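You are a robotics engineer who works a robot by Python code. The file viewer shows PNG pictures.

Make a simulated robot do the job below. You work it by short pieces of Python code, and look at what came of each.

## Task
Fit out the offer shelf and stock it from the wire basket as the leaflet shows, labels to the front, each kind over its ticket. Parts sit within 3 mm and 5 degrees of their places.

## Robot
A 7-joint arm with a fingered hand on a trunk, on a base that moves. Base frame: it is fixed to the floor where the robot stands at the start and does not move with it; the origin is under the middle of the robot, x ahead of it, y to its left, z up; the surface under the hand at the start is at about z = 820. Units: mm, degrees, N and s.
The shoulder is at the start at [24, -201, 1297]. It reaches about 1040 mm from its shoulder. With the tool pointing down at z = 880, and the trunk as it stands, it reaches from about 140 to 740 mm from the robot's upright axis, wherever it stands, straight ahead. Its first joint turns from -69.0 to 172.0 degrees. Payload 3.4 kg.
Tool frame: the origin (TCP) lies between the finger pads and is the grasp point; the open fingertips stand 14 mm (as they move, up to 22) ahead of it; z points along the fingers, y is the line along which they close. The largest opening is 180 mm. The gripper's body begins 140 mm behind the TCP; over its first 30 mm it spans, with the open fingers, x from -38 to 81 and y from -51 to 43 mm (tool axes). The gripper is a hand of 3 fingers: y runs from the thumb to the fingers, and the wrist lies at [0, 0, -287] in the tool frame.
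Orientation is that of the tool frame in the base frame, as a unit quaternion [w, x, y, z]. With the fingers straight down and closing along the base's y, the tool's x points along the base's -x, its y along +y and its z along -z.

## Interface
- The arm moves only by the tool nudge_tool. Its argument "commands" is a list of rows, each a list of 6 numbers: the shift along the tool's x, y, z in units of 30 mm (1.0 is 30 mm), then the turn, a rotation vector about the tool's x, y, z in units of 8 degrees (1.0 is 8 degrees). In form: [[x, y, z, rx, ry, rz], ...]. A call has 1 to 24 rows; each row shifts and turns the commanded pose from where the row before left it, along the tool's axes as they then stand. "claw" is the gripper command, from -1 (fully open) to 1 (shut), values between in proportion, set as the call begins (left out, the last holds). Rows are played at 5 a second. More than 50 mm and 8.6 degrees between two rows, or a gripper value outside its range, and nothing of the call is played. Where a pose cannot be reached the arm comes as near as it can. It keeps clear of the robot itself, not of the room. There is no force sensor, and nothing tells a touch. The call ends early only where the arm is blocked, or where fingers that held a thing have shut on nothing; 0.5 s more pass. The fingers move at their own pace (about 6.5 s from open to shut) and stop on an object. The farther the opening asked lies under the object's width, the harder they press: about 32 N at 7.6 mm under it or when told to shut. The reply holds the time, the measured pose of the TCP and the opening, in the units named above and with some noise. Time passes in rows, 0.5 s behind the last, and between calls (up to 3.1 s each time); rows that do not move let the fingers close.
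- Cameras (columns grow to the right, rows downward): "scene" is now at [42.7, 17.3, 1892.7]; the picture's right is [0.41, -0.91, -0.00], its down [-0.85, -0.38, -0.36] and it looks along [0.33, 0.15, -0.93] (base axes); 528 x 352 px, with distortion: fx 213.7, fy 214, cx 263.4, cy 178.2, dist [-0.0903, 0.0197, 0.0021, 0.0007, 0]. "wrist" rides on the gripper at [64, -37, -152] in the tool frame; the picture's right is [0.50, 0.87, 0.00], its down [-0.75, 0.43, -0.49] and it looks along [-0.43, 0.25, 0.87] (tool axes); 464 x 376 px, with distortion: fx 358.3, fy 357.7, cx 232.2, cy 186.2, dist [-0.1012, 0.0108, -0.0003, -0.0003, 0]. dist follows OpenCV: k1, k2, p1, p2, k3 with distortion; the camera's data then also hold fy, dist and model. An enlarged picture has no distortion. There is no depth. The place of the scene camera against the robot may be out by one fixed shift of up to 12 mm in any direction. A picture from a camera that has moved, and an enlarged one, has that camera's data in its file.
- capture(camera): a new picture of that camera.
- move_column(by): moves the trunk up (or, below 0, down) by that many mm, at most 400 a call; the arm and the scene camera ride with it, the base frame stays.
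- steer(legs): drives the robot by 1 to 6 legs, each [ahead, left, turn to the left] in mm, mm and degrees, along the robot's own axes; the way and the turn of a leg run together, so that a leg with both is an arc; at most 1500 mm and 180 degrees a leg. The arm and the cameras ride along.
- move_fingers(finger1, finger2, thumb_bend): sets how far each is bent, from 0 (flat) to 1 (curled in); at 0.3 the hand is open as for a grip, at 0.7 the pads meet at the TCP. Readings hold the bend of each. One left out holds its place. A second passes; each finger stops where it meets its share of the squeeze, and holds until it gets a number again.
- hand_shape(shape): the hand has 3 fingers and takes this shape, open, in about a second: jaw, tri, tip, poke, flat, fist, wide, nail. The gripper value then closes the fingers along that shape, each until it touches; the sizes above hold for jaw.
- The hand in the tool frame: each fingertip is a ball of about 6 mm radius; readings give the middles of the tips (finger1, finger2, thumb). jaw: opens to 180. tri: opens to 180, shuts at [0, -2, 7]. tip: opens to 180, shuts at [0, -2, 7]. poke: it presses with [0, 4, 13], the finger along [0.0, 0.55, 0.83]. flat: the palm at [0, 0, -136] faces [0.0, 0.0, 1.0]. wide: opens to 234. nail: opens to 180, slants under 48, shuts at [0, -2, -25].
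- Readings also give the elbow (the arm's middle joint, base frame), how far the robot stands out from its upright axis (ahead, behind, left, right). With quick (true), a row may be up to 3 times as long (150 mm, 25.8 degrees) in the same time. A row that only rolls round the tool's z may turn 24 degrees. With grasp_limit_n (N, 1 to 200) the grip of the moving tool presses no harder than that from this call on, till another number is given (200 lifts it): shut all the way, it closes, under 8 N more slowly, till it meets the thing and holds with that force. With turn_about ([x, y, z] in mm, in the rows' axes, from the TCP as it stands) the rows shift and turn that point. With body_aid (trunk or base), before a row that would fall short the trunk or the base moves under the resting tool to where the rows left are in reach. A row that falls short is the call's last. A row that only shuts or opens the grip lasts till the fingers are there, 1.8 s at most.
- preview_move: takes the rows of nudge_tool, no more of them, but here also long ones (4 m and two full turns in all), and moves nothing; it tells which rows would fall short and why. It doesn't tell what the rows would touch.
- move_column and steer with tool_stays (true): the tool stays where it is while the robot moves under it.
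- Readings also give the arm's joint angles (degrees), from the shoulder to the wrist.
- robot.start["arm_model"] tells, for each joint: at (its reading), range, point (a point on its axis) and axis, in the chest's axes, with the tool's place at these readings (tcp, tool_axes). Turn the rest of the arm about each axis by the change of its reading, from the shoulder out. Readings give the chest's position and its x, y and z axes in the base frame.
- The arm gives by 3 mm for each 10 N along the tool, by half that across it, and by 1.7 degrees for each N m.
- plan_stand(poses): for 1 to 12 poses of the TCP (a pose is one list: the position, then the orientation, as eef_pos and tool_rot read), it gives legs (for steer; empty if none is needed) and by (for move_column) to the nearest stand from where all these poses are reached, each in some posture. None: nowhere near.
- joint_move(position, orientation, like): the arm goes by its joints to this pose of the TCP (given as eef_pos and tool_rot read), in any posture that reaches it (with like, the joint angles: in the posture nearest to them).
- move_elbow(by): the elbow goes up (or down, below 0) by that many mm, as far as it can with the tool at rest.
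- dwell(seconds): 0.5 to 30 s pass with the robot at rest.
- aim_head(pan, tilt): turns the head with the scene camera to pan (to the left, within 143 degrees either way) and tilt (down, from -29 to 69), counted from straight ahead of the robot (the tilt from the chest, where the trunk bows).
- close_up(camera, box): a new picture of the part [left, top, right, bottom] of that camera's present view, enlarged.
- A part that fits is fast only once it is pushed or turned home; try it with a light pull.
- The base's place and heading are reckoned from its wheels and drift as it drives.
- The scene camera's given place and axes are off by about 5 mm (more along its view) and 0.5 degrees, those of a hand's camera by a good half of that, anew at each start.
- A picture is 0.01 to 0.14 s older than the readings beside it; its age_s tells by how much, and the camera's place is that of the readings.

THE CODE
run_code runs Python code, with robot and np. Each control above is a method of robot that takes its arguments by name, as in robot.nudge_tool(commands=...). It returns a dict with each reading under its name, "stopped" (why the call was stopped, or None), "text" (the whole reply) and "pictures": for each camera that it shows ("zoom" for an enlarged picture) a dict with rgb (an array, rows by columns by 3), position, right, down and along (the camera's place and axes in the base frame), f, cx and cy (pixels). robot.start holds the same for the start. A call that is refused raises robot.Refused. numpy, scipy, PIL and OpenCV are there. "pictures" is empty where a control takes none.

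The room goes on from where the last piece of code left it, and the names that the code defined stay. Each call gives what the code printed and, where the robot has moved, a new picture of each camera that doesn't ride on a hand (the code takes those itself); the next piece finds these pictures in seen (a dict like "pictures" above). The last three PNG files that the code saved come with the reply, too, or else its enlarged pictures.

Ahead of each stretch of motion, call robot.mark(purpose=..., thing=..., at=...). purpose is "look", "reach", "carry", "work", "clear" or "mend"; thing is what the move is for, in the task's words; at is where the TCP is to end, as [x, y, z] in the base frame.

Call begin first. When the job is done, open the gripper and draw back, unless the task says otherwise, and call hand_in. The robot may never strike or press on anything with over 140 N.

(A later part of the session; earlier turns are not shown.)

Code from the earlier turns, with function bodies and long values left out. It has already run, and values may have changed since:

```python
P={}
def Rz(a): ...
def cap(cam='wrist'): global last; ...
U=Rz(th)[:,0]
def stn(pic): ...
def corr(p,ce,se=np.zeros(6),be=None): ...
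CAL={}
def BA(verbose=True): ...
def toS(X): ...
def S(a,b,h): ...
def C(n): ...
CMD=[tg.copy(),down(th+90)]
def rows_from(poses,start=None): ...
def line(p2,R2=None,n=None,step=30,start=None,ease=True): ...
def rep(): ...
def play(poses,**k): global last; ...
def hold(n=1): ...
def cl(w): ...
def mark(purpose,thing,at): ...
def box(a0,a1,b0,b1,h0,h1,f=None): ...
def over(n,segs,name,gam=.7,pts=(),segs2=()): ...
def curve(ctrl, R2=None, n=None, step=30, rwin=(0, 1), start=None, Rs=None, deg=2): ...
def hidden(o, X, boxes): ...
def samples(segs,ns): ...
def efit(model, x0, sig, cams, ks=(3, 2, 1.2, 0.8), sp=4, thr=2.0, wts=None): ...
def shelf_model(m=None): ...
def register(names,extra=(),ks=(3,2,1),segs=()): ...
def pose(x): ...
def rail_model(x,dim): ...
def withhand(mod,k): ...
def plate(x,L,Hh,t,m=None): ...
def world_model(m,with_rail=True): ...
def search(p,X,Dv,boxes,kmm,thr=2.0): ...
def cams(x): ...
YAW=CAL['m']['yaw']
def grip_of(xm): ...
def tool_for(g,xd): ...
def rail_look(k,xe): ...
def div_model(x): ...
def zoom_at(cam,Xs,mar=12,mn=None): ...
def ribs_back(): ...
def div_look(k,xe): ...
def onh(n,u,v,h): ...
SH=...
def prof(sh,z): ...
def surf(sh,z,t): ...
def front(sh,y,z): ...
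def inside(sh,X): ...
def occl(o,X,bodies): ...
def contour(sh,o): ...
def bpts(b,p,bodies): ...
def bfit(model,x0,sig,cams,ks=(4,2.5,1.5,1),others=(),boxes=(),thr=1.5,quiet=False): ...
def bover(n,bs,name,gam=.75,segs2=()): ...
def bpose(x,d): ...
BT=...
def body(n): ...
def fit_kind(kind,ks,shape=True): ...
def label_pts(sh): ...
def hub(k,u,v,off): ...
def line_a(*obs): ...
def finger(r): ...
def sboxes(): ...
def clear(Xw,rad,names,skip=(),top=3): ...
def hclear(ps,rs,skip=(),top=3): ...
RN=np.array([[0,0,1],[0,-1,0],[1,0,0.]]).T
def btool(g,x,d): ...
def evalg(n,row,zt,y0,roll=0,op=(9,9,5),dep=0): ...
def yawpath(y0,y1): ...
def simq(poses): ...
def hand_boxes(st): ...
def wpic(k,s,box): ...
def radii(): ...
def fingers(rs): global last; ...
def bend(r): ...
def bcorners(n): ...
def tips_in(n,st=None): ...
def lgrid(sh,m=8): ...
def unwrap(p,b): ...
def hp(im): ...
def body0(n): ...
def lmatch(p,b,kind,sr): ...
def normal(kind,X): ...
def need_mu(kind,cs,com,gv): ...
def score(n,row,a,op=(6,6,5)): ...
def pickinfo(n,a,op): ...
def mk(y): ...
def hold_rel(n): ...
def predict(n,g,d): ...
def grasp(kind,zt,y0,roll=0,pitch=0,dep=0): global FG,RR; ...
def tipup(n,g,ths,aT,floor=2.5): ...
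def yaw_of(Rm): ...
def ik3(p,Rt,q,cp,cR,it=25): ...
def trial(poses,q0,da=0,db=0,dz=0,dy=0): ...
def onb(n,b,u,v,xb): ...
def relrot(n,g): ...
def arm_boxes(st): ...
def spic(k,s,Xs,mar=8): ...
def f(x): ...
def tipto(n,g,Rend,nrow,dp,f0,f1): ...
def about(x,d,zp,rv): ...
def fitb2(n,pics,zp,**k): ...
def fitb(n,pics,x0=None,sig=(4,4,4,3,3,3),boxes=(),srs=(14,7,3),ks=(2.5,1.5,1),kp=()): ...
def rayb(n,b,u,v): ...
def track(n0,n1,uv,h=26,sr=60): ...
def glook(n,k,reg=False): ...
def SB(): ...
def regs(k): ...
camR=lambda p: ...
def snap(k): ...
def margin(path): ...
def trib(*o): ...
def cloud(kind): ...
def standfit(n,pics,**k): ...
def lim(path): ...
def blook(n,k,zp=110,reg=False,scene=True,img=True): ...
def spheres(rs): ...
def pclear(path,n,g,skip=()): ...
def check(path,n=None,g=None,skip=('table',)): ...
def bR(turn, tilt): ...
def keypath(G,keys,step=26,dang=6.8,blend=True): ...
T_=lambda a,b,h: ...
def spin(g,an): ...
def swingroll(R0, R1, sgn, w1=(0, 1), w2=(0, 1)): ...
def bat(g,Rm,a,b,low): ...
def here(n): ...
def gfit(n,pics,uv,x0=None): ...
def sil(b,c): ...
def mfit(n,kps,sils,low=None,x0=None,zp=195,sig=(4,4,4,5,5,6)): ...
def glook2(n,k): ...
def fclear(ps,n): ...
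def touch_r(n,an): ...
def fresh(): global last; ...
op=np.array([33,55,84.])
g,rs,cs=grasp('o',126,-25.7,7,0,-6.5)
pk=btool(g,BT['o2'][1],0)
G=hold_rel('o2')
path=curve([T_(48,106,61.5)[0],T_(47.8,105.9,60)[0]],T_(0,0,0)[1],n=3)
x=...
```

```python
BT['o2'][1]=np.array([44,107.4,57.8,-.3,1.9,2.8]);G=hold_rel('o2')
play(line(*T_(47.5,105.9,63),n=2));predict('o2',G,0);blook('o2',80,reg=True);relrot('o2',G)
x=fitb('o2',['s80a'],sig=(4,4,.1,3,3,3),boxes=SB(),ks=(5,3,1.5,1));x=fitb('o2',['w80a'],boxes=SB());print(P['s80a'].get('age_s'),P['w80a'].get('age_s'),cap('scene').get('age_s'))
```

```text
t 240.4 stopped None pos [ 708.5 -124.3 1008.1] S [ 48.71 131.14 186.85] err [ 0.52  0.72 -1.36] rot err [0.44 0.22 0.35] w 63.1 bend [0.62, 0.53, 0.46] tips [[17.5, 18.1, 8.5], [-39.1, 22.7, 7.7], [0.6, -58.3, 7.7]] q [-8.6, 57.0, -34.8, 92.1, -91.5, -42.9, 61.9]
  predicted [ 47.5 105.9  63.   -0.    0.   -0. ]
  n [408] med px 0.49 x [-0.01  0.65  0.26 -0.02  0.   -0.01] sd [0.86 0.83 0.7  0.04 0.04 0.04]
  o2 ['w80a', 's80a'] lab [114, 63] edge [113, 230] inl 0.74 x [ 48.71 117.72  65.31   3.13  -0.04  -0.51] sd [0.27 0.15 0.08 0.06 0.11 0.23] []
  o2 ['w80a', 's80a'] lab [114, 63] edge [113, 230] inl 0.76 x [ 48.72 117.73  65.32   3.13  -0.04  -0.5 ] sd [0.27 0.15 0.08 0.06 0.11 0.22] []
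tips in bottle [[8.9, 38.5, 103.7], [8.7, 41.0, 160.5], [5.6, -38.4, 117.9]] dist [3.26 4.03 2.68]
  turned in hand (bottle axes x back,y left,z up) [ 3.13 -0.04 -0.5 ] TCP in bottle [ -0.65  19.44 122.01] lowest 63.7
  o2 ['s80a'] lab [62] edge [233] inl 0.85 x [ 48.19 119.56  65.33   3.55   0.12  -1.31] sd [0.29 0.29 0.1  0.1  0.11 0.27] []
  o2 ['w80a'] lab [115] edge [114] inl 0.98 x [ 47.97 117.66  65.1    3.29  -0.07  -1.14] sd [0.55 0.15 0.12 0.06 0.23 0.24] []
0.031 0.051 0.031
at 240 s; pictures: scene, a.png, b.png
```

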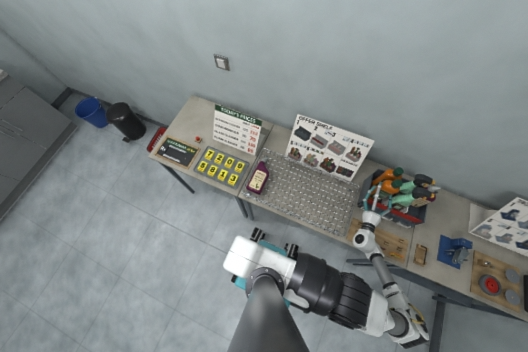

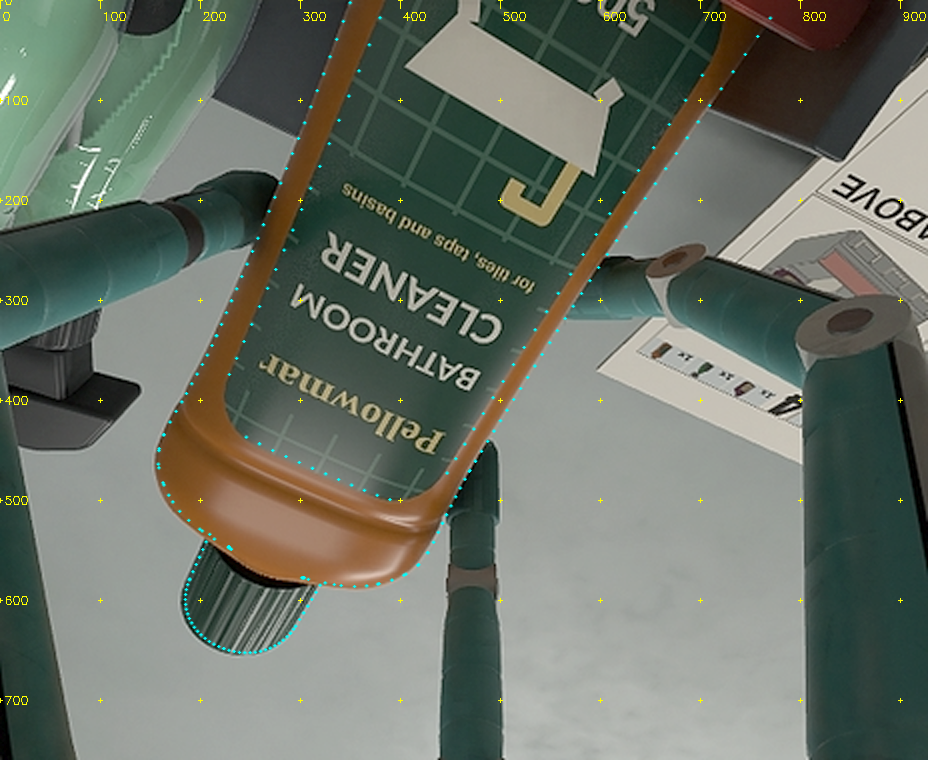

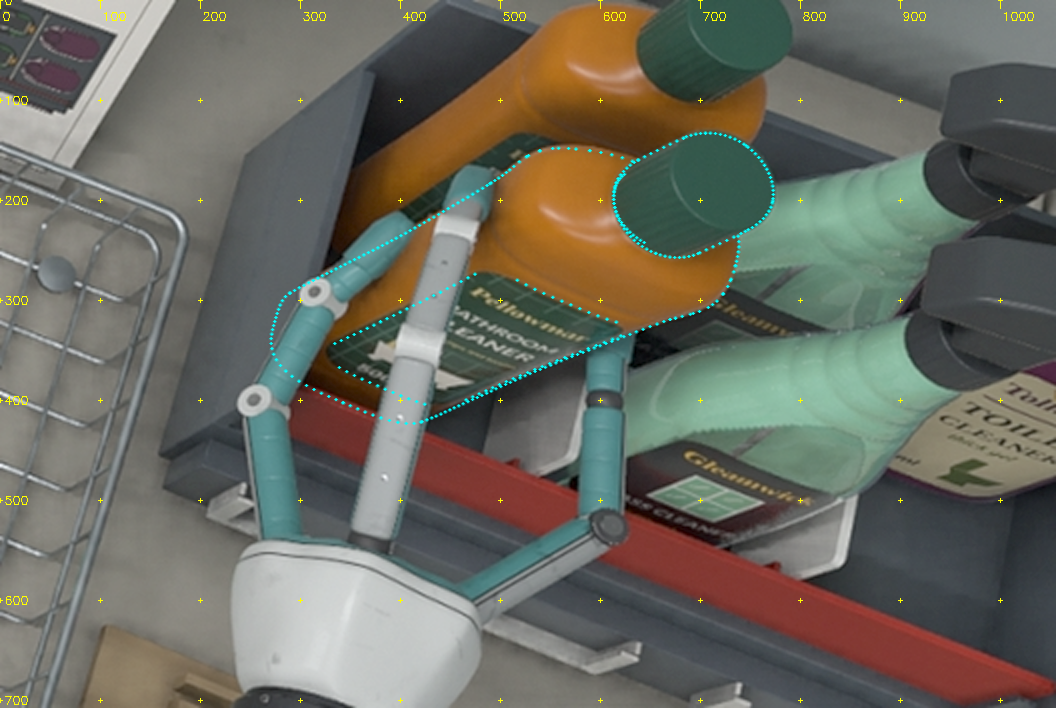

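```python
G=hold_rel('o2');tg=T_(47.6,106.2,59.3);print(hclear(T_(47.6,106.2,57),np.array([34,60,80.]),top=3))
play(line(*tg,n=3));predict('o2',G,0);blook('o2',81,reg=True);relrot('o2',G)
```

```text
[(-6.8, 'o2', 'f12'), (1.6, 'wallL', 'f11'), (8.1, 'g6', 'th2')]
t 241.4 stopped None pos [ 707.7 -129.6 1001. ] S [ 47.4  125.94 179.75] err [ 0.42  0.35 -1.56] rot err [0.32 0.24 0.01] w 63.2 bend [0.63, 0.54, 0.45] tips [[16.9, 13.3, 8.9], [-38.9, 17.0, 7.7], [-0.5, -62.9, 6.5]] q [-8.2, 57.3, -35.4, 90.4, -93.6, -43.0, 61.6]
  predicted [ 47.6 106.2  59.3   0.   -0.    0. ]
  n [432] med px 0.47 x [-0.07  0.69  0.26 -0.02 -0.   -0.01] sd [0.86 0.82 0.7  0.04 0.04 0.04]
  o2 ['w81a', 's81a'] lab [106, 80] edge [116, 243] inl 0.68 x [ 45.88 101.62  59.46   0.5    0.76   0.23] sd [0.25 0.17 0.08 0.07 0.11 0.24] []
  o2 ['w81a', 's81a'] lab [106, 80] edge [116, 243] inl 0.68 x [ 45.9  101.62  59.46   0.5    0.75   0.24] sd [0.26 0.17 0.08 0.07 0.11 0.24] []
tips in bottle [[9.6, 38.7, 103.6], [8.2, 41.0, 159.5], [3.7, -37.8, 119.0]] dist [3.62 3.96 2.14]
  turned in hand (bottle axes x back,y left,z up) [0.5  0.75 0.24] TCP in bottle [ -0.44  25.07 121.65] lowest 59.1
at 241 s; pictures: scene, a.png, b.png
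```

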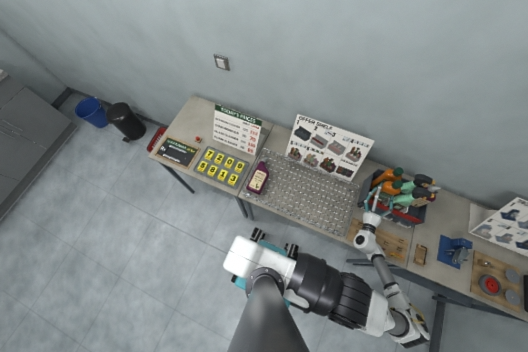

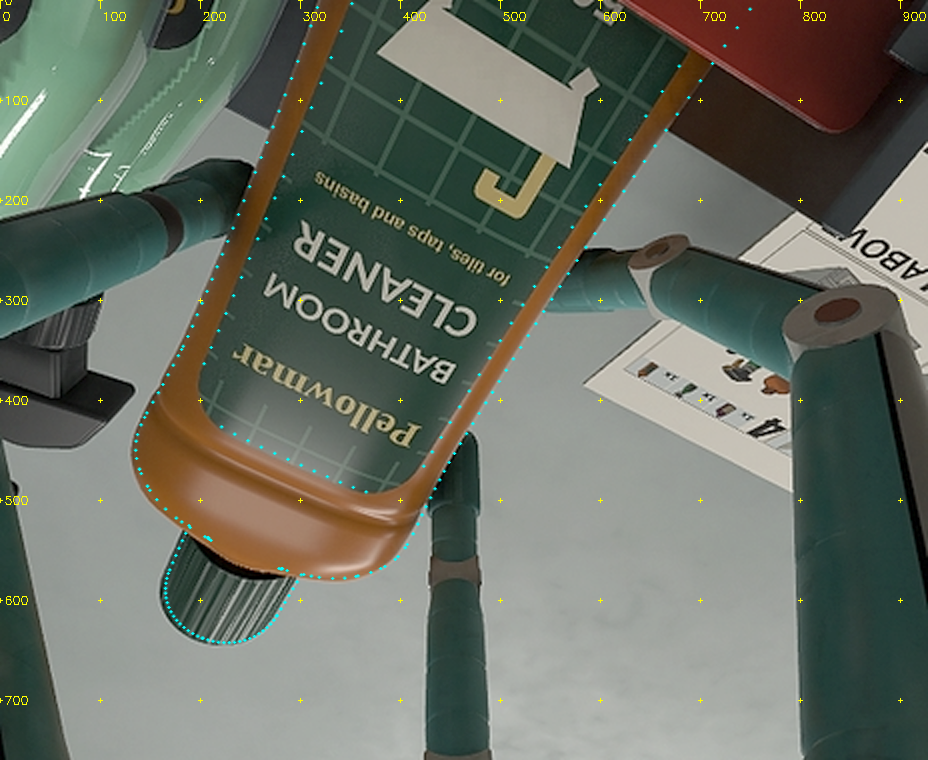

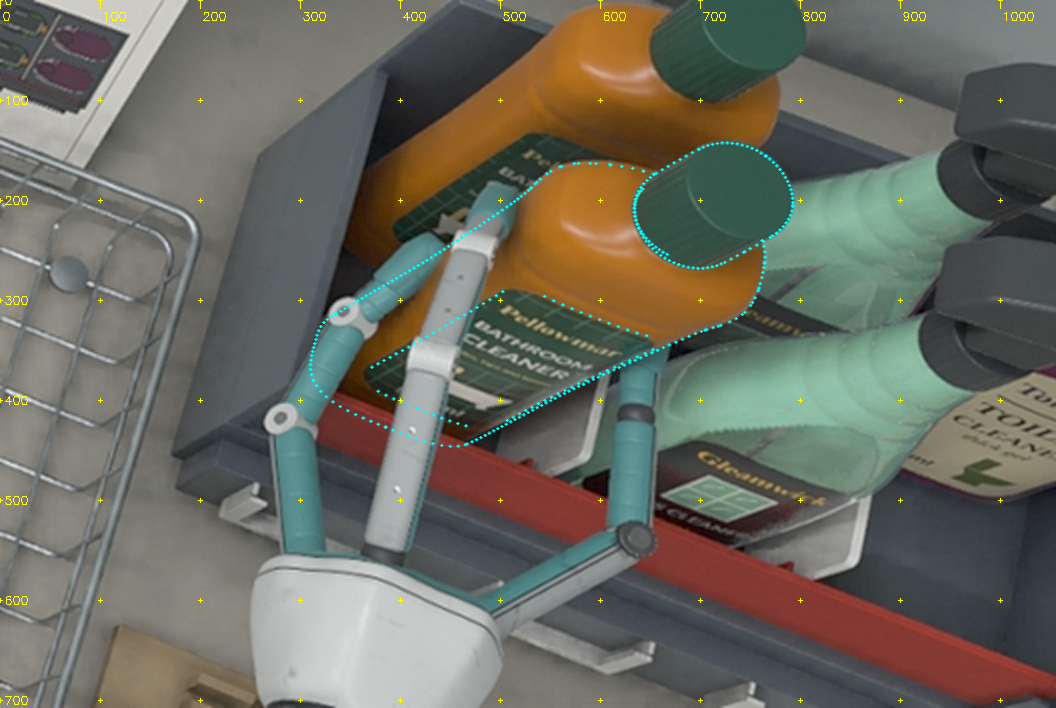

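```python
fingers([18,37,46]);G=hold_rel('o2');blook('o2',82,reg=True,img=False);relrot('o2',G);i0=cap()['rgb']
last=robot.dwell(seconds=.5);rep();G=hold_rel('o2');blook('o2',83,reg=True);relrot('o2',G)
```

```text
t 242.8 stopped None pos [ 707.7 -129.6 1001.2] S [ 47.4  125.94 179.95] err [ 0.42  0.35 -1.36] rot err [0.4  0.32 0.26] w 62.4 bend [0.62, 0.5, 0.46] tips [[17.5, 14.5, 10.2], [-46.1, 21.5, 8.8], [-0.4, -61.0, 7.0]] q [-8.2, 57.3, -35.3, 90.4, -93.5, -43.0, 61.5]
   radii [22.73 50.87 61.  ] asked [18, 37, 46]
  n [431] med px 0.49 x [-0.1   0.77  0.38 -0.02 -0.   -0.02] sd [0.86 0.83 0.7  0.04 0.04 0.04]
  o2 ['w82a', 's82a'] lab [111, 56] edge [113, 227] inl 0.7 x [ 54.69 100.23  58.86  -1.3   -3.54  -0.74] sd [0.24 0.16 0.09 0.06 0.1  0.24] []
  o2 ['w82a', 's82a'] lab [111, 57] edge [113, 227] inl 0.71 x [ 54.7  100.23  58.86  -1.3   -3.55  -0.75] sd [0.24 0.16 0.09 0.06 0.1  0.24] []
tips in bottle [[9.2, 38.2, 104.5], [12.5, 41.5, 168.4], [5.3, -38.2, 118.3]] dist [3.12 4.58 2.39]
  turned in hand (bottle axes x back,y left,z up) [-1.8  -4.3  -0.98] TCP in bottle [ -0.45  22.57 123.25] lowest 57.7
t 243.3 stopped None pos [ 707.5 -129.7 1001.5] S [ 47.19 125.86 180.25] err [ 0.22  0.25 -1.06] rot err [0.24 0.23 0.25] w 62.4 bend [0.62, 0.52, 0.46] tips [[18.9, 13.9, 10.4], [-43.4, 21.0, 8.4], [-0.4, -61.0, 7.0]] q [-8.2, 57.3, -35.3, 90.5, -93.4, -42.9, 61.5]
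  n [431] med px 0.49 x [-0.06  0.68  0.26 -0.02 -0.   -0.01] sd [0.86 0.82 0.7  0.04 0.04 0.04]
  o2 ['w83a', 's83a'] lab [110, 44] edge [102, 218] inl 0.71 x [55.36 99.19 58.64 -1.97 -3.82 -0.07] sd [0.26 0.16 0.1  0.06 0.1  0.24] []
  o2 ['w83a', 's83a'] lab [110, 44] edge [102, 218] inl 0.71 x [55.35 99.19 58.64 -1.97 -3.81 -0.06] sd [0.26 0.16 0.1  0.06 0.1  0.24] []
tips in bottle [[9.5, 37.3, 104.0], [12.3, 40.2, 166.6], [4.6, -38.6, 118.7]] dist [2.16 3.56 2.96]
  turned in hand (bottle axes x back,y left,z up) [-0.64 -0.28  0.71] TCP in bottle [ -0.21  22.21 123.8 ] lowest 57.1
at 243 s; pictures: scene, a.png, b.png
```

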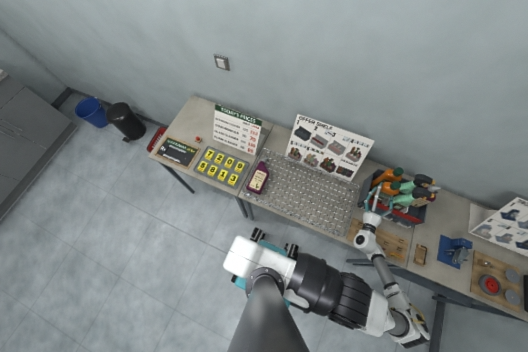

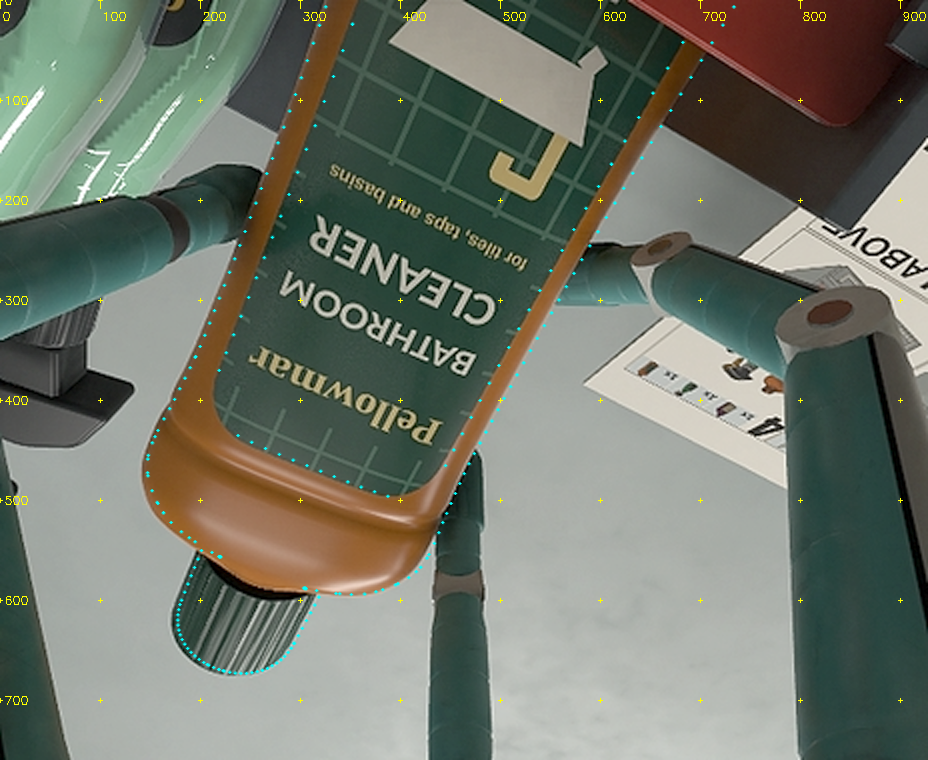

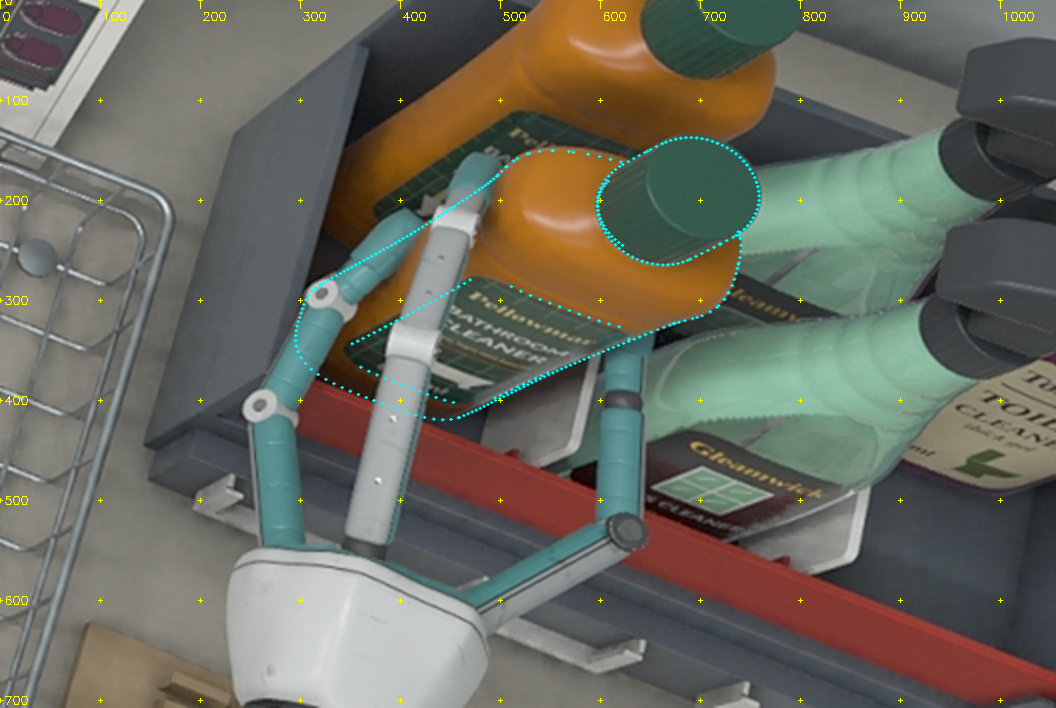

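```python
G=hold_rel('o2');tg=T_(47.8,106,58.8)
play(line(*tg,n=3));predict('o2',G,0);blook('o2',84,reg=True);relrot('o2',G);x=BT['o2'][1]
cm=x[:2]+90*np.radians([x[4],-x[3]]);c1=hclear(CMD,np.array([33,62,80.]),skip=['o2'],top=2);print(cm,c1)
if np.abs((x[:2]+cm)/2-[47.8,105.9]).max()<2 and np.abs(x[3:]).max()<2 and c1[0][0]>2:
    mark('clear','orange bathroom cleaner',CMD[0]-70*U+[0,10,15])
    fingers([33,62,80])
    snap(85);a=wpic(85,'a',[0,0,463,375]);b=spic(85,'a',np.r_[bcorners('o2'),[S(0,0,58),S(0,160,58)]],10);regs(85)
    fitb2('o2',[a,b],120,sig=(6,6,2,3,3,4),boxes=SB());tips_in('o2');bover(a,[body('o2')],'a.png');bover(b,[body('o2')],'b.png')
```

```text
t 244.5 stopped None pos [ 705.9 -126.1 1003.7] S [ 45.95 129.6  182.45] err [-1.76  1.22 -0.15] rot err [0.09 0.02 0.  ] w 62.4 bend [0.62, 0.52, 0.46] tips [[20.3, 14.1, 9.6], [-42.3, 21.2, 8.1], [-0.4, -61.0, 7.0]] q [-9.7, 58.6, -34.1, 94.1, -87.2, -39.9, 57.3]
  predicted [ 47.8 106.   58.8  -0.   -0.    0. ]
  n [419] med px 0.48 x [-0.05  0.7   0.35 -0.02 -0.   -0.02] sd [0.86 0.82 0.7  0.04 0.04 0.04]
  o2 ['w84a', 's84a'] lab [107, 56] edge [112, 229] inl 0.69 x [ 47.51 103.03  58.3   -1.46  -0.38  -0.26] sd [0.29 0.16 0.08 0.06 0.11 0.25] []
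  o2 ['w84a', 's84a'] lab [107, 57] edge [112, 226] inl 0.69 x [ 47.51 102.99  58.3   -1.46  -0.36  -0.33] sd [0.29 0.16 0.08 0.06 0.11 0.25] []
tips in bottle [[7.6, 39.0, 105.1], [11.2, 40.5, 168.0], [3.8, -37.5, 119.4]] dist [3.72 3.28 1.79]
  turned in hand (bottle axes x back,y left,z up) [-1.46 -0.36 -0.33] TCP in bottle [  0.73  22.04 124.9 ] lowest 57.5
[ 46.93 105.29] [(10.2, 'wallL', 'f11'), (10.9, 'g6', 'th2')]
t 245.6 stopped None pos [ 706.2 -125.6 1004.1] S [ 46.3  130.07 182.85] err [-1.46  1.72  0.25] rot err [-0.07  0.01  0.17] w 87.5 bend [0.58, 0.45, 0.36] tips [[28.6, 16.3, 8.3], [-55.9, 33.1, 8.2], [1.0, -81.4, 8.4]] q [-9.5, 58.5, -34.2, 93.9, -87.3, -39.8, 57.2]
   radii [32.92 64.96 81.41] asked [33, 62, 80]
  n [407] med px 0.5 x [-0.03  0.67  0.35 -0.01 -0.   -0.03] sd [0.86 0.83 0.7  0.04 0.04 0.04]
  o2 ['w85a', 's85a'] lab [107, 80] edge [133, 242] inl 0.62 x [ 47.99 101.94  57.2   -0.4    0.08  -0.53] sd [0.27 0.19 0.08 0.07 0.11 0.27] []
  o2 ['w85a', 's85a'] lab [107, 80] edge [133, 242] inl 0.62 x [ 47.99 101.94  57.2   -0.4    0.08  -0.53] sd [0.27 0.19 0.08 0.07 0.11 0.27] []
tips in bottle [[4.7, 45.2, 97.9], [10.9, 56.2, 183.1], [3.7, -54.1, 118.9]] dist [ 9.62 16.81 18.27]
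at 246 s; pictures: scene, a.png, b.png
```

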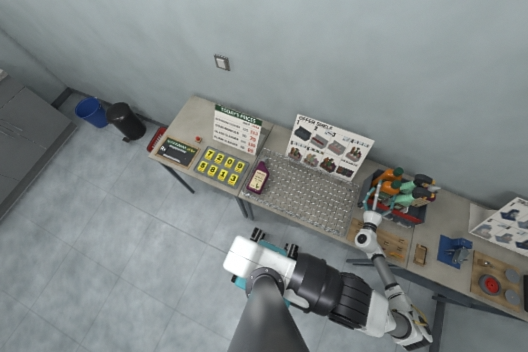

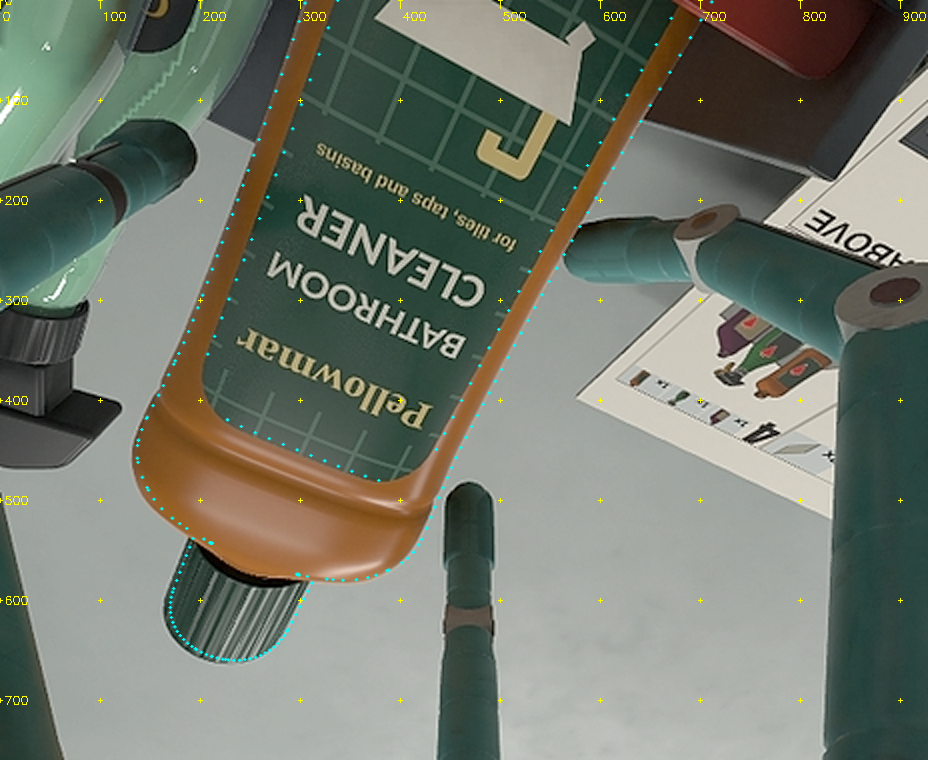

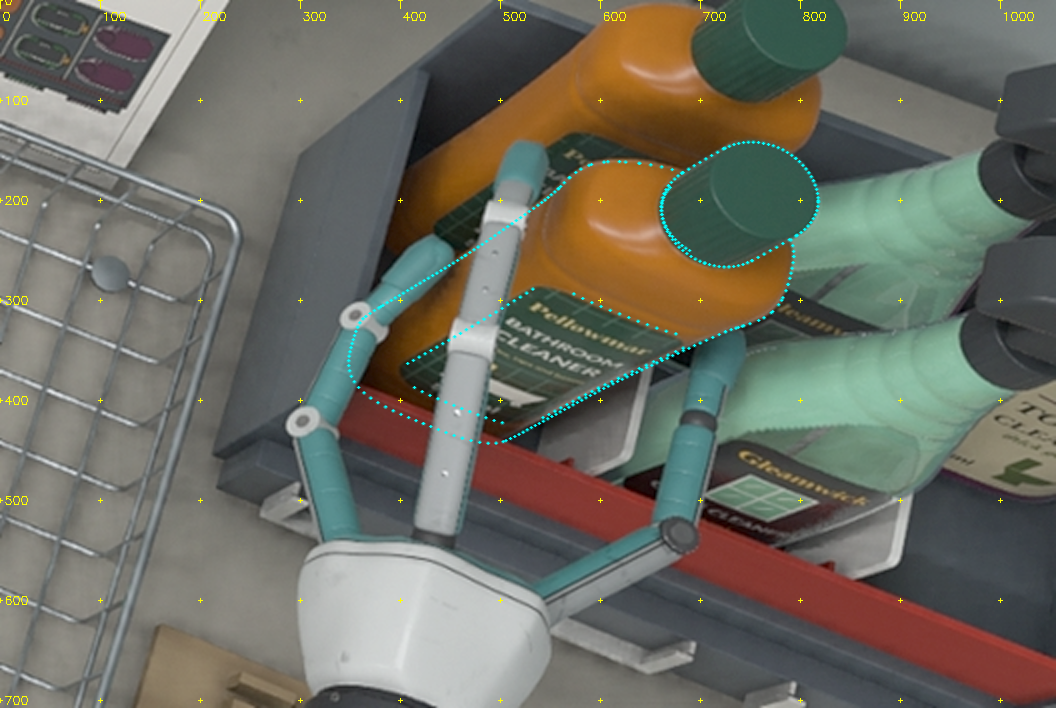

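```python
c=spic(85,'c',np.r_[bcorners('o2'),bcorners('o4'),[S(0,0,58),S(0,160,58)]],6)
for n in('o2','o4'):
  for h in(56.9,58.1):
    x=BT[n][1].copy();x[2:5]=[h,0,0]
    x=fitb(n,[c],x0=x,sig=(3,3,.05,.03,.03,3),boxes=SB())
x=fitb('o2',['w85a'],boxes=SB())
print(CAL['se']['w85'],CAL['we'],CAL['sc']); print(SH['o'])
over('w85a',shelf_model()[0]+[(S(7,-156,105.7),S(7,156,105.7)),(S(7,156,60),S(7,156,105.7))],'a.png');bover(c,[body('o2'),body('o4')],'b.png',segs2=shelf_model()[0])
```

```text
o2 ['s85c'] lab [71] edge [246] inl 0.84 x [ 47.85 104.25  56.9   -0.02   0.01  -1.46] sd [0.13 0.13 0.05 0.03 0.03 0.26] []
  o2 ['s85c'] lab [71] edge [246] inl 0.84 x [ 47.24 104.76  58.1   -0.02   0.01  -1.42] sd [0.13 0.13 0.05 0.03 0.03 0.26] []
  o4 ['s85c'] lab [8] edge [210] inl 0.84 x [116.4  106.56  56.9   -0.    -0.     0.6 ] sd [0.21 0.16 0.05 0.03 0.03 0.52] []
  o4 ['s85c'] lab [8] edge [210] inl 0.88 x [115.65 107.08  58.1   -0.    -0.     0.64] sd [0.21 0.16 0.05 0.03 0.03 0.52] []
  o2 ['w85a'] lab [107] edge [142] inl 0.98 x [ 47.36 102.09  57.03  -0.08  -0.19  -1.41] sd [0.5  0.15 0.1  0.06 0.19 0.21] []
[-0.14  0.4   1.13  0.01  0.06 -0.05] [-1.21  2.02  0.77  0.06 -0.21 -0.14] [-1.27  3.89  8.49 -0.26 -0.12 -0.18]
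{'z': [0, 1.5, 6, 35, 90, 150, 170, 186, 200, 211, 214, 243, 245], 'w': array([28.95, 30.31, 37.42, 36.73, 35.63, 36.68, 38.51, 40.13, 35.42, 17.34, 18.68, 18.54, 17.1 ]), 't': array([12.89, 17.05, 23.14, 23.69, 23.5 , 24.09, 23.02, 23.69, 20.77, 15.16, 19.09, 18.22, 16.28]), 'c': array([0., 0., 0., 0., 0., 0., 0., 0., 0., 0., 0., 0., 0.]), 'n': array([3.23, 3.23, 3.23, 3.23, 3.23, 3.23, 3.23, 3.23, 2.74, 2.12, 2.  , 2.  , 2.  ]), 'lab': array([ 27.95,  35.7 , 163.26])}
at 246 s; pictures: a.png, b.png
```

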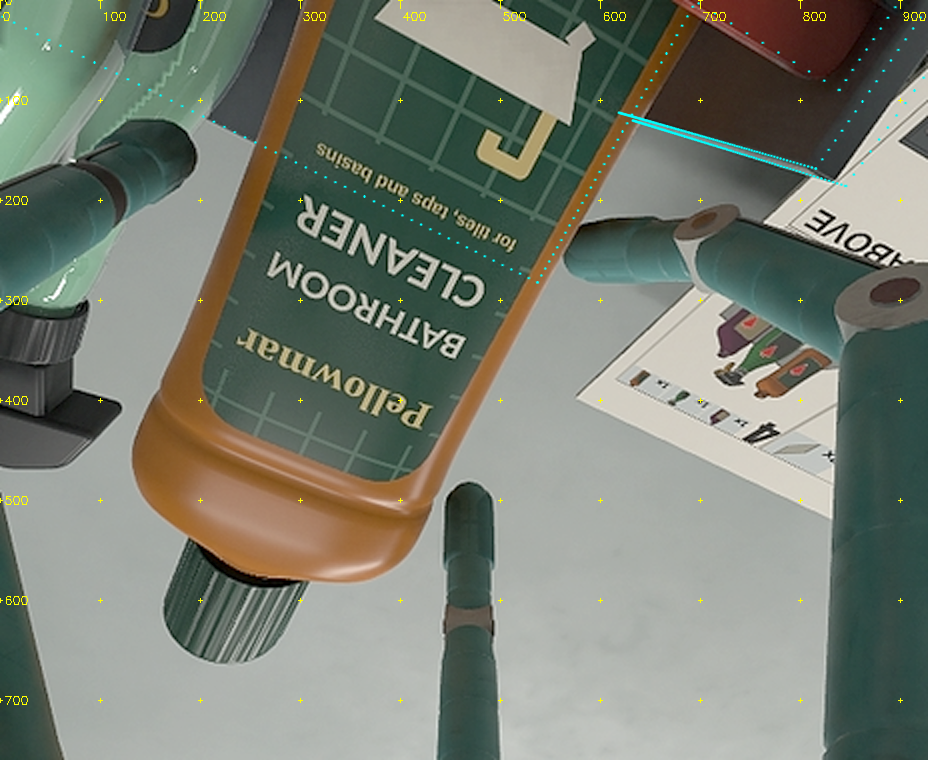

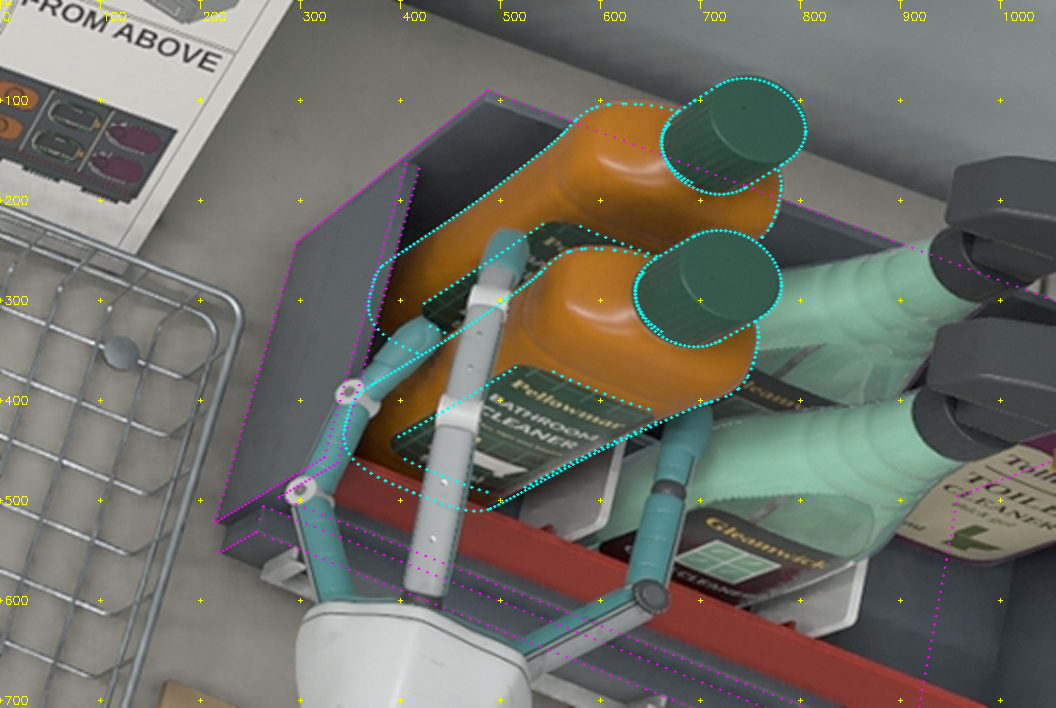

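```python
BT['o2'][1]=np.array([47.7,103.2,57,0,0,-1.4])
tl=np.array(last['fingertips'][2]);Rp=Rz(YAW+24)@RN@Rz(180+15)
TH=lambda a,b,h:(S(a,b,h)-Rp@tl,Rp)
p0=toS(CMD[0]);print(toS(CMD[0]+CMD[1]@tl),toS(TH(47,-58,143)[0]))
A=[(S(*(p0+d)),CMD[1].copy()) for d in([-4,2.5,1],[-18,3,4],[-40,2,6])]
B=curve([S(-25,120,190),TH(0,-58,152)[0],TH(46.7,-58,143)[0]],Rp,step=24,rwin=(.1,.75),start=A[-1])
path=A+B;print(check(path))
for ps,q in zip(path,simq(path)):print(toS(ps[0]).round(0),hclear(ps,None,top=2),q[:8])
print(hclear(TH(46.7,-47,143),None,top=5),fclear(TH(46.7,-47,143),'g6'))
```

```text
[ 52.45  46.77 176.13] [  7.45  10.18 165.03]
rows 11 lim (np.float64(24.2), np.float64(7.3)) preview True joints (np.float64(0.0), array([ 47.,  71., 100.,  45.,  20.,  55.,  32.])) (2.9, 'o2', 'f12')
True
[ 44. 131. 184.] [(2.9, 'o2', 'f12'), (11.7, 'wallL', 'f11')] [-10.  59. -34.  94. -87. -40.  58.   0.]
[ 30. 131. 187.] [(4.3, 'o2', 'f12'), (15.8, 'g6', 'th2')] [-12.  60. -34.  96. -87. -42.  58.   0.]
[  8. 130. 189.] [(15.5, 'o2', 'f12'), (24.2, 'wallL', 'f12')] [-16.  62. -34.  98. -87. -45.  58.   0.]
[ -5. 124. 189.] [(21.4, 'o2', 'f22'), (31.4, 'g6', 'th2')] [-18.  64. -34.  99. -87. -46.  60.   0.]
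[-19. 109. 188.] [(29.0, 'o2', 'f22'), (32.3, 'g6', 'th2')] [-19.  69. -34.  97. -93. -48.  71.   0.]
[-28.  88. 185.] [(27.8, 'g6', 'th2'), (38.1, 'o2', 'f22')] [ -18.   74.  -36.   92. -104.  -49.   89.    0.]
[-32.  67. 182.] [(22.0, 'g6', 'th2'), (45.4, 'o2', 'f22')] [ -14.   76.  -39.   85. -116.  -51.  107.    0.]
[-33.  43. 178.] [(15.1, 'g6', 'th2'), (27.8, 'divR', 'th2')] [  -8.   76.  -42.   75. -130.  -56.  125.    0.]
[-24.  21. 173.] [(9.3, 'g6', 'th2'), (10.9, 'divR', 'th2')] [  -2.   73.  -44.   67. -139.  -60.  135.    0.]
[ -7.  12. 168.] [(5.7, 'g6', 'th2'), (7.1, 'divR', 'th2')] [   2.   71.  -45.   63. -142.  -59.  139.    0.]
[  7.  10. 165.] [(4.7, 'divR', 'th2'), (4.7, 'g6', 'th2')] [   6.   70.  -47.   61. -144.  -59.  140.    0.]
[(-5.7, 'g6', 'th2'), (2.9, 'divR', 'th2'), (5.7, 'divL', 'f12'), (25.9, 'rail', 'f12'), (30.8, 'o2', 'f12')] [(5.7, 'divL', 'f12'), (31.1, 'o2', 'f22'), (-5.7, 'g6', 'th2')]
at 246 s; pictures: scene
```

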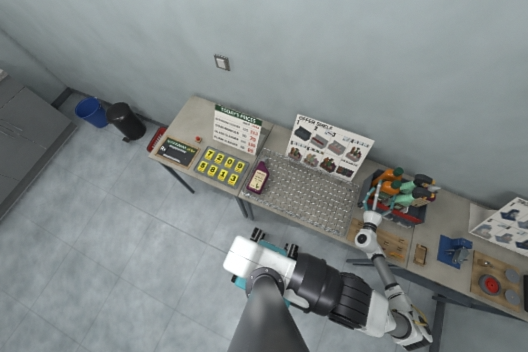

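```python
mark('mend','green glass cleaner',TH(46.7,-47,143)[0])
play(path)
snap(86);a=wpic(86,'a',[0,0,463,375]);b=spic(86,'a',np.r_[bcorners('o2'),bcorners('g6'),[S(0,-60,58),S(0,160,58)]],8);regs(86)
xa=fitb('g6',[a],sig=(3,3,1,.1,.1,2),boxes=SB());xb=standfit('g6',[b]);xo=standfit('o2',[b]);tips_in('g6');bover(a,[body('g6'),body('o2')],'a.png');bover(b,[body('g6'),body('o2')],'b.png')
```

```text
t 248.3 stopped None pos [ 679.6 -248.8  986.3] S [  7.92  10.01 165.05] err [ 0.78 -0.09  0.02] rot err [ 0.05 -0.01  0.13] w 87.6 bend [0.58, 0.45, 0.36] tips [[28.6, 16.3, 8.3], [-55.9, 33.1, 8.2], [1.0, -81.4, 8.4]] q [3.0, 69.9, -43.0, 62.7, -145.3, -57.7, 139.9]
  n [447] med px 0.02 x [ 0.08  0.03  0.01  0.01 -0.02 -0.02] sd [0.85 0.75 0.7  0.04 0.04 0.04]
  g6 ['w86a'] lab [49] edge [146] inl 0.76 x [45.95 -6.59 58.75 -0.08 -0.08 -0.07] sd [0.51 0.35 0.22 0.08 0.1  0.36] []
  g6 ['s86a'] lab [26] edge [185] inl 0.85 x [46.75 -5.59 58.1   0.01 -0.02 -0.21] sd [0.16 0.16 0.05 0.03 0.03 0.35] []
  g6 ['s86a'] lab [26] edge [185] inl 0.85 x [46.76 -5.58 58.1   0.01 -0.03 -0.18] sd [0.16 0.16 0.05 0.03 0.03 0.35] []
  o2 ['s86a'] lab [91] edge [319] inl 0.91 x [ 47.28 104.51  58.1   -0.01   0.    -1.38] sd [0.11 0.11 0.05 0.03 0.03 0.22] []
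  o2 ['s86a'] lab [91] edge [319] inl 0.91 x [ 47.28 104.52  58.1   -0.01   0.    -1.38] sd [0.11 0.11 0.05 0.03 0.03 0.22] []
tips in bottle [[-41.0, 40.0, 83.6], [-38.8, 34.8, 169.5], [1.4, -52.2, 84.9]] dist [22.24 33.02 11.  ]
at 248 s; pictures: scene, a.png, b.png
```

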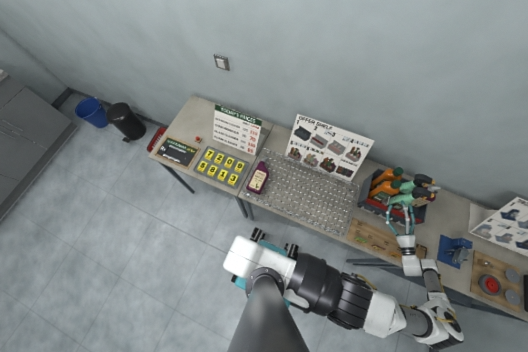

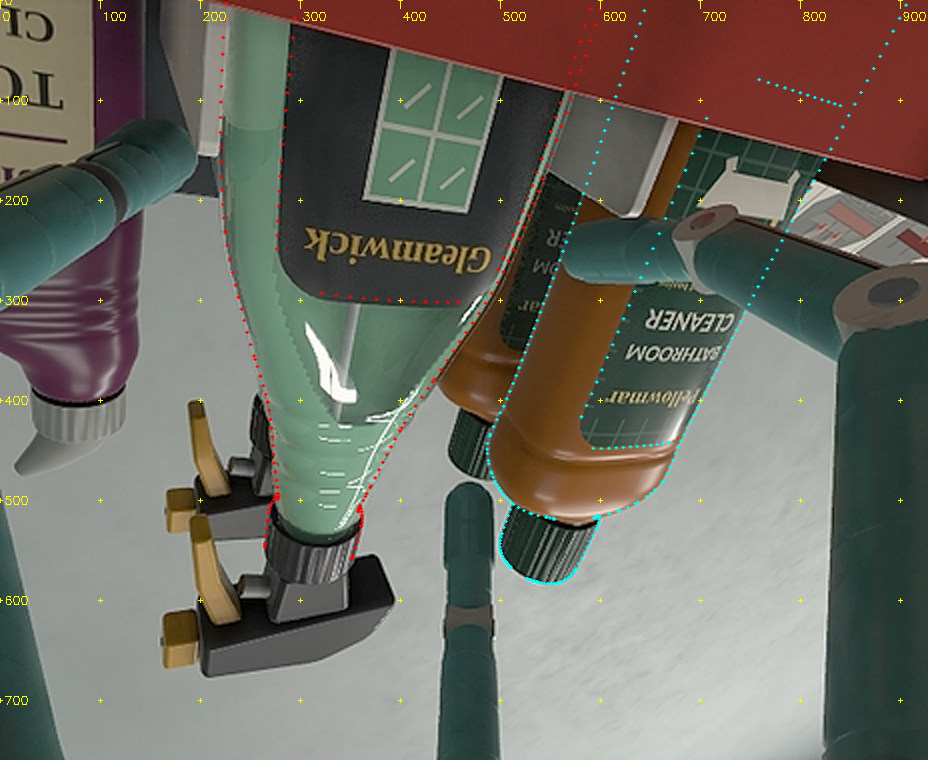

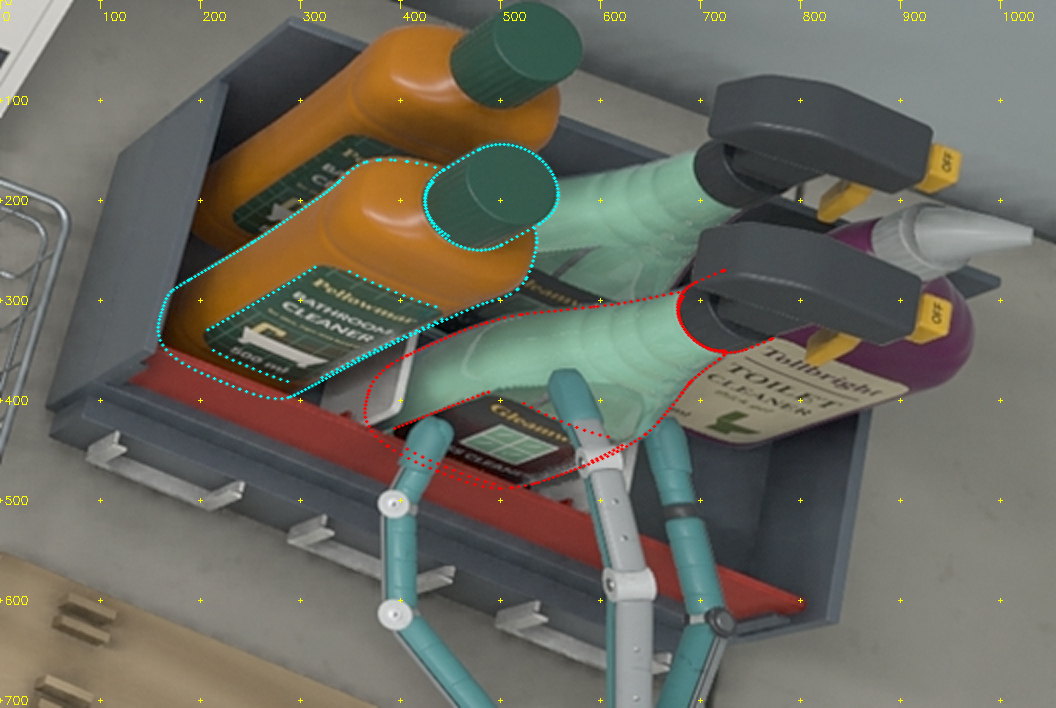

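```python
path=[TH(46.5,-54.5,142.8),TH(46.5,-52.3,142.5),TH(46.6,-50.3,142.2),TH(46.7,-48.4,141.9),TH(46.8,-46.7,141.6),TH(46.8,-46.7,141.6),TH(46.5,-50,142.5),TH(44,-57,145)]
play(path)
snap(87);a=wpic(87,'a',[0,0,463,375]);b=spic(87,'a',np.r_[bcorners('o2'),bcorners('g6'),[S(0,-60,58),S(0,160,58)]],8);regs(87)
BT['g6'][1][1]=-2.5
xa=fitb('g6',[a,b],sig=(4,4,1,2,2,2),boxes=SB(),ks=(5,3,1.5,1));BT['g6'][1]=xa;xb=standfit('g6',[b]);tips_in('g6');bover(a,[body('g6'),body('o2')],'a.png');bover(b,[body('g6'),body('o2')],'b.png')
```

```text
t 250.7 stopped None pos [ 674.8 -246.9  986.7] S [  3.33  12.37 165.45] err [-1.24  1.08 -1.58] rot err [ 0.06 -0.03  0.29] w 87.3 bend [0.58, 0.45, 0.36] tips [[28.6, 16.3, 8.3], [-55.9, 33.1, 8.2], [1.0, -81.4, 8.4]] q [2.4, 70.4, -43.1, 63.6, -144.3, -57.6, 139.1]
  n [439] med px 0.02 x [-0.01  0.14  0.21  0.   -0.02 -0.03] sd [0.85 0.75 0.7  0.04 0.04 0.04]
  g6 ['w87a', 's87a'] lab [51, 31] edge [166, 195] inl 0.82 x [46.32  0.78 58.83  0.16 -0.61 -1.88] sd [0.22 0.2  0.11 0.07 0.09 0.25] []
  g6 ['s87a'] lab [27] edge [197] inl 0.82 x [45.35  0.25 58.1   0.01 -0.03 -2.23] sd [0.17 0.16 0.05 0.03 0.03 0.36] []
  g6 ['s87a'] lab [26] edge [197] inl 0.8 x [45.33  0.24 58.1   0.01 -0.03 -2.28] sd [0.17 0.16 0.05 0.03 0.03 0.37] []
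tips in bottle [[-45.2, 34.9, 83.6], [-42.0, 29.9, 169.6], [-0.3, -56.2, 84.7]] dist [24.05 32.76 15.01]
at 251 s; pictures: scene, a.png, b.png
```

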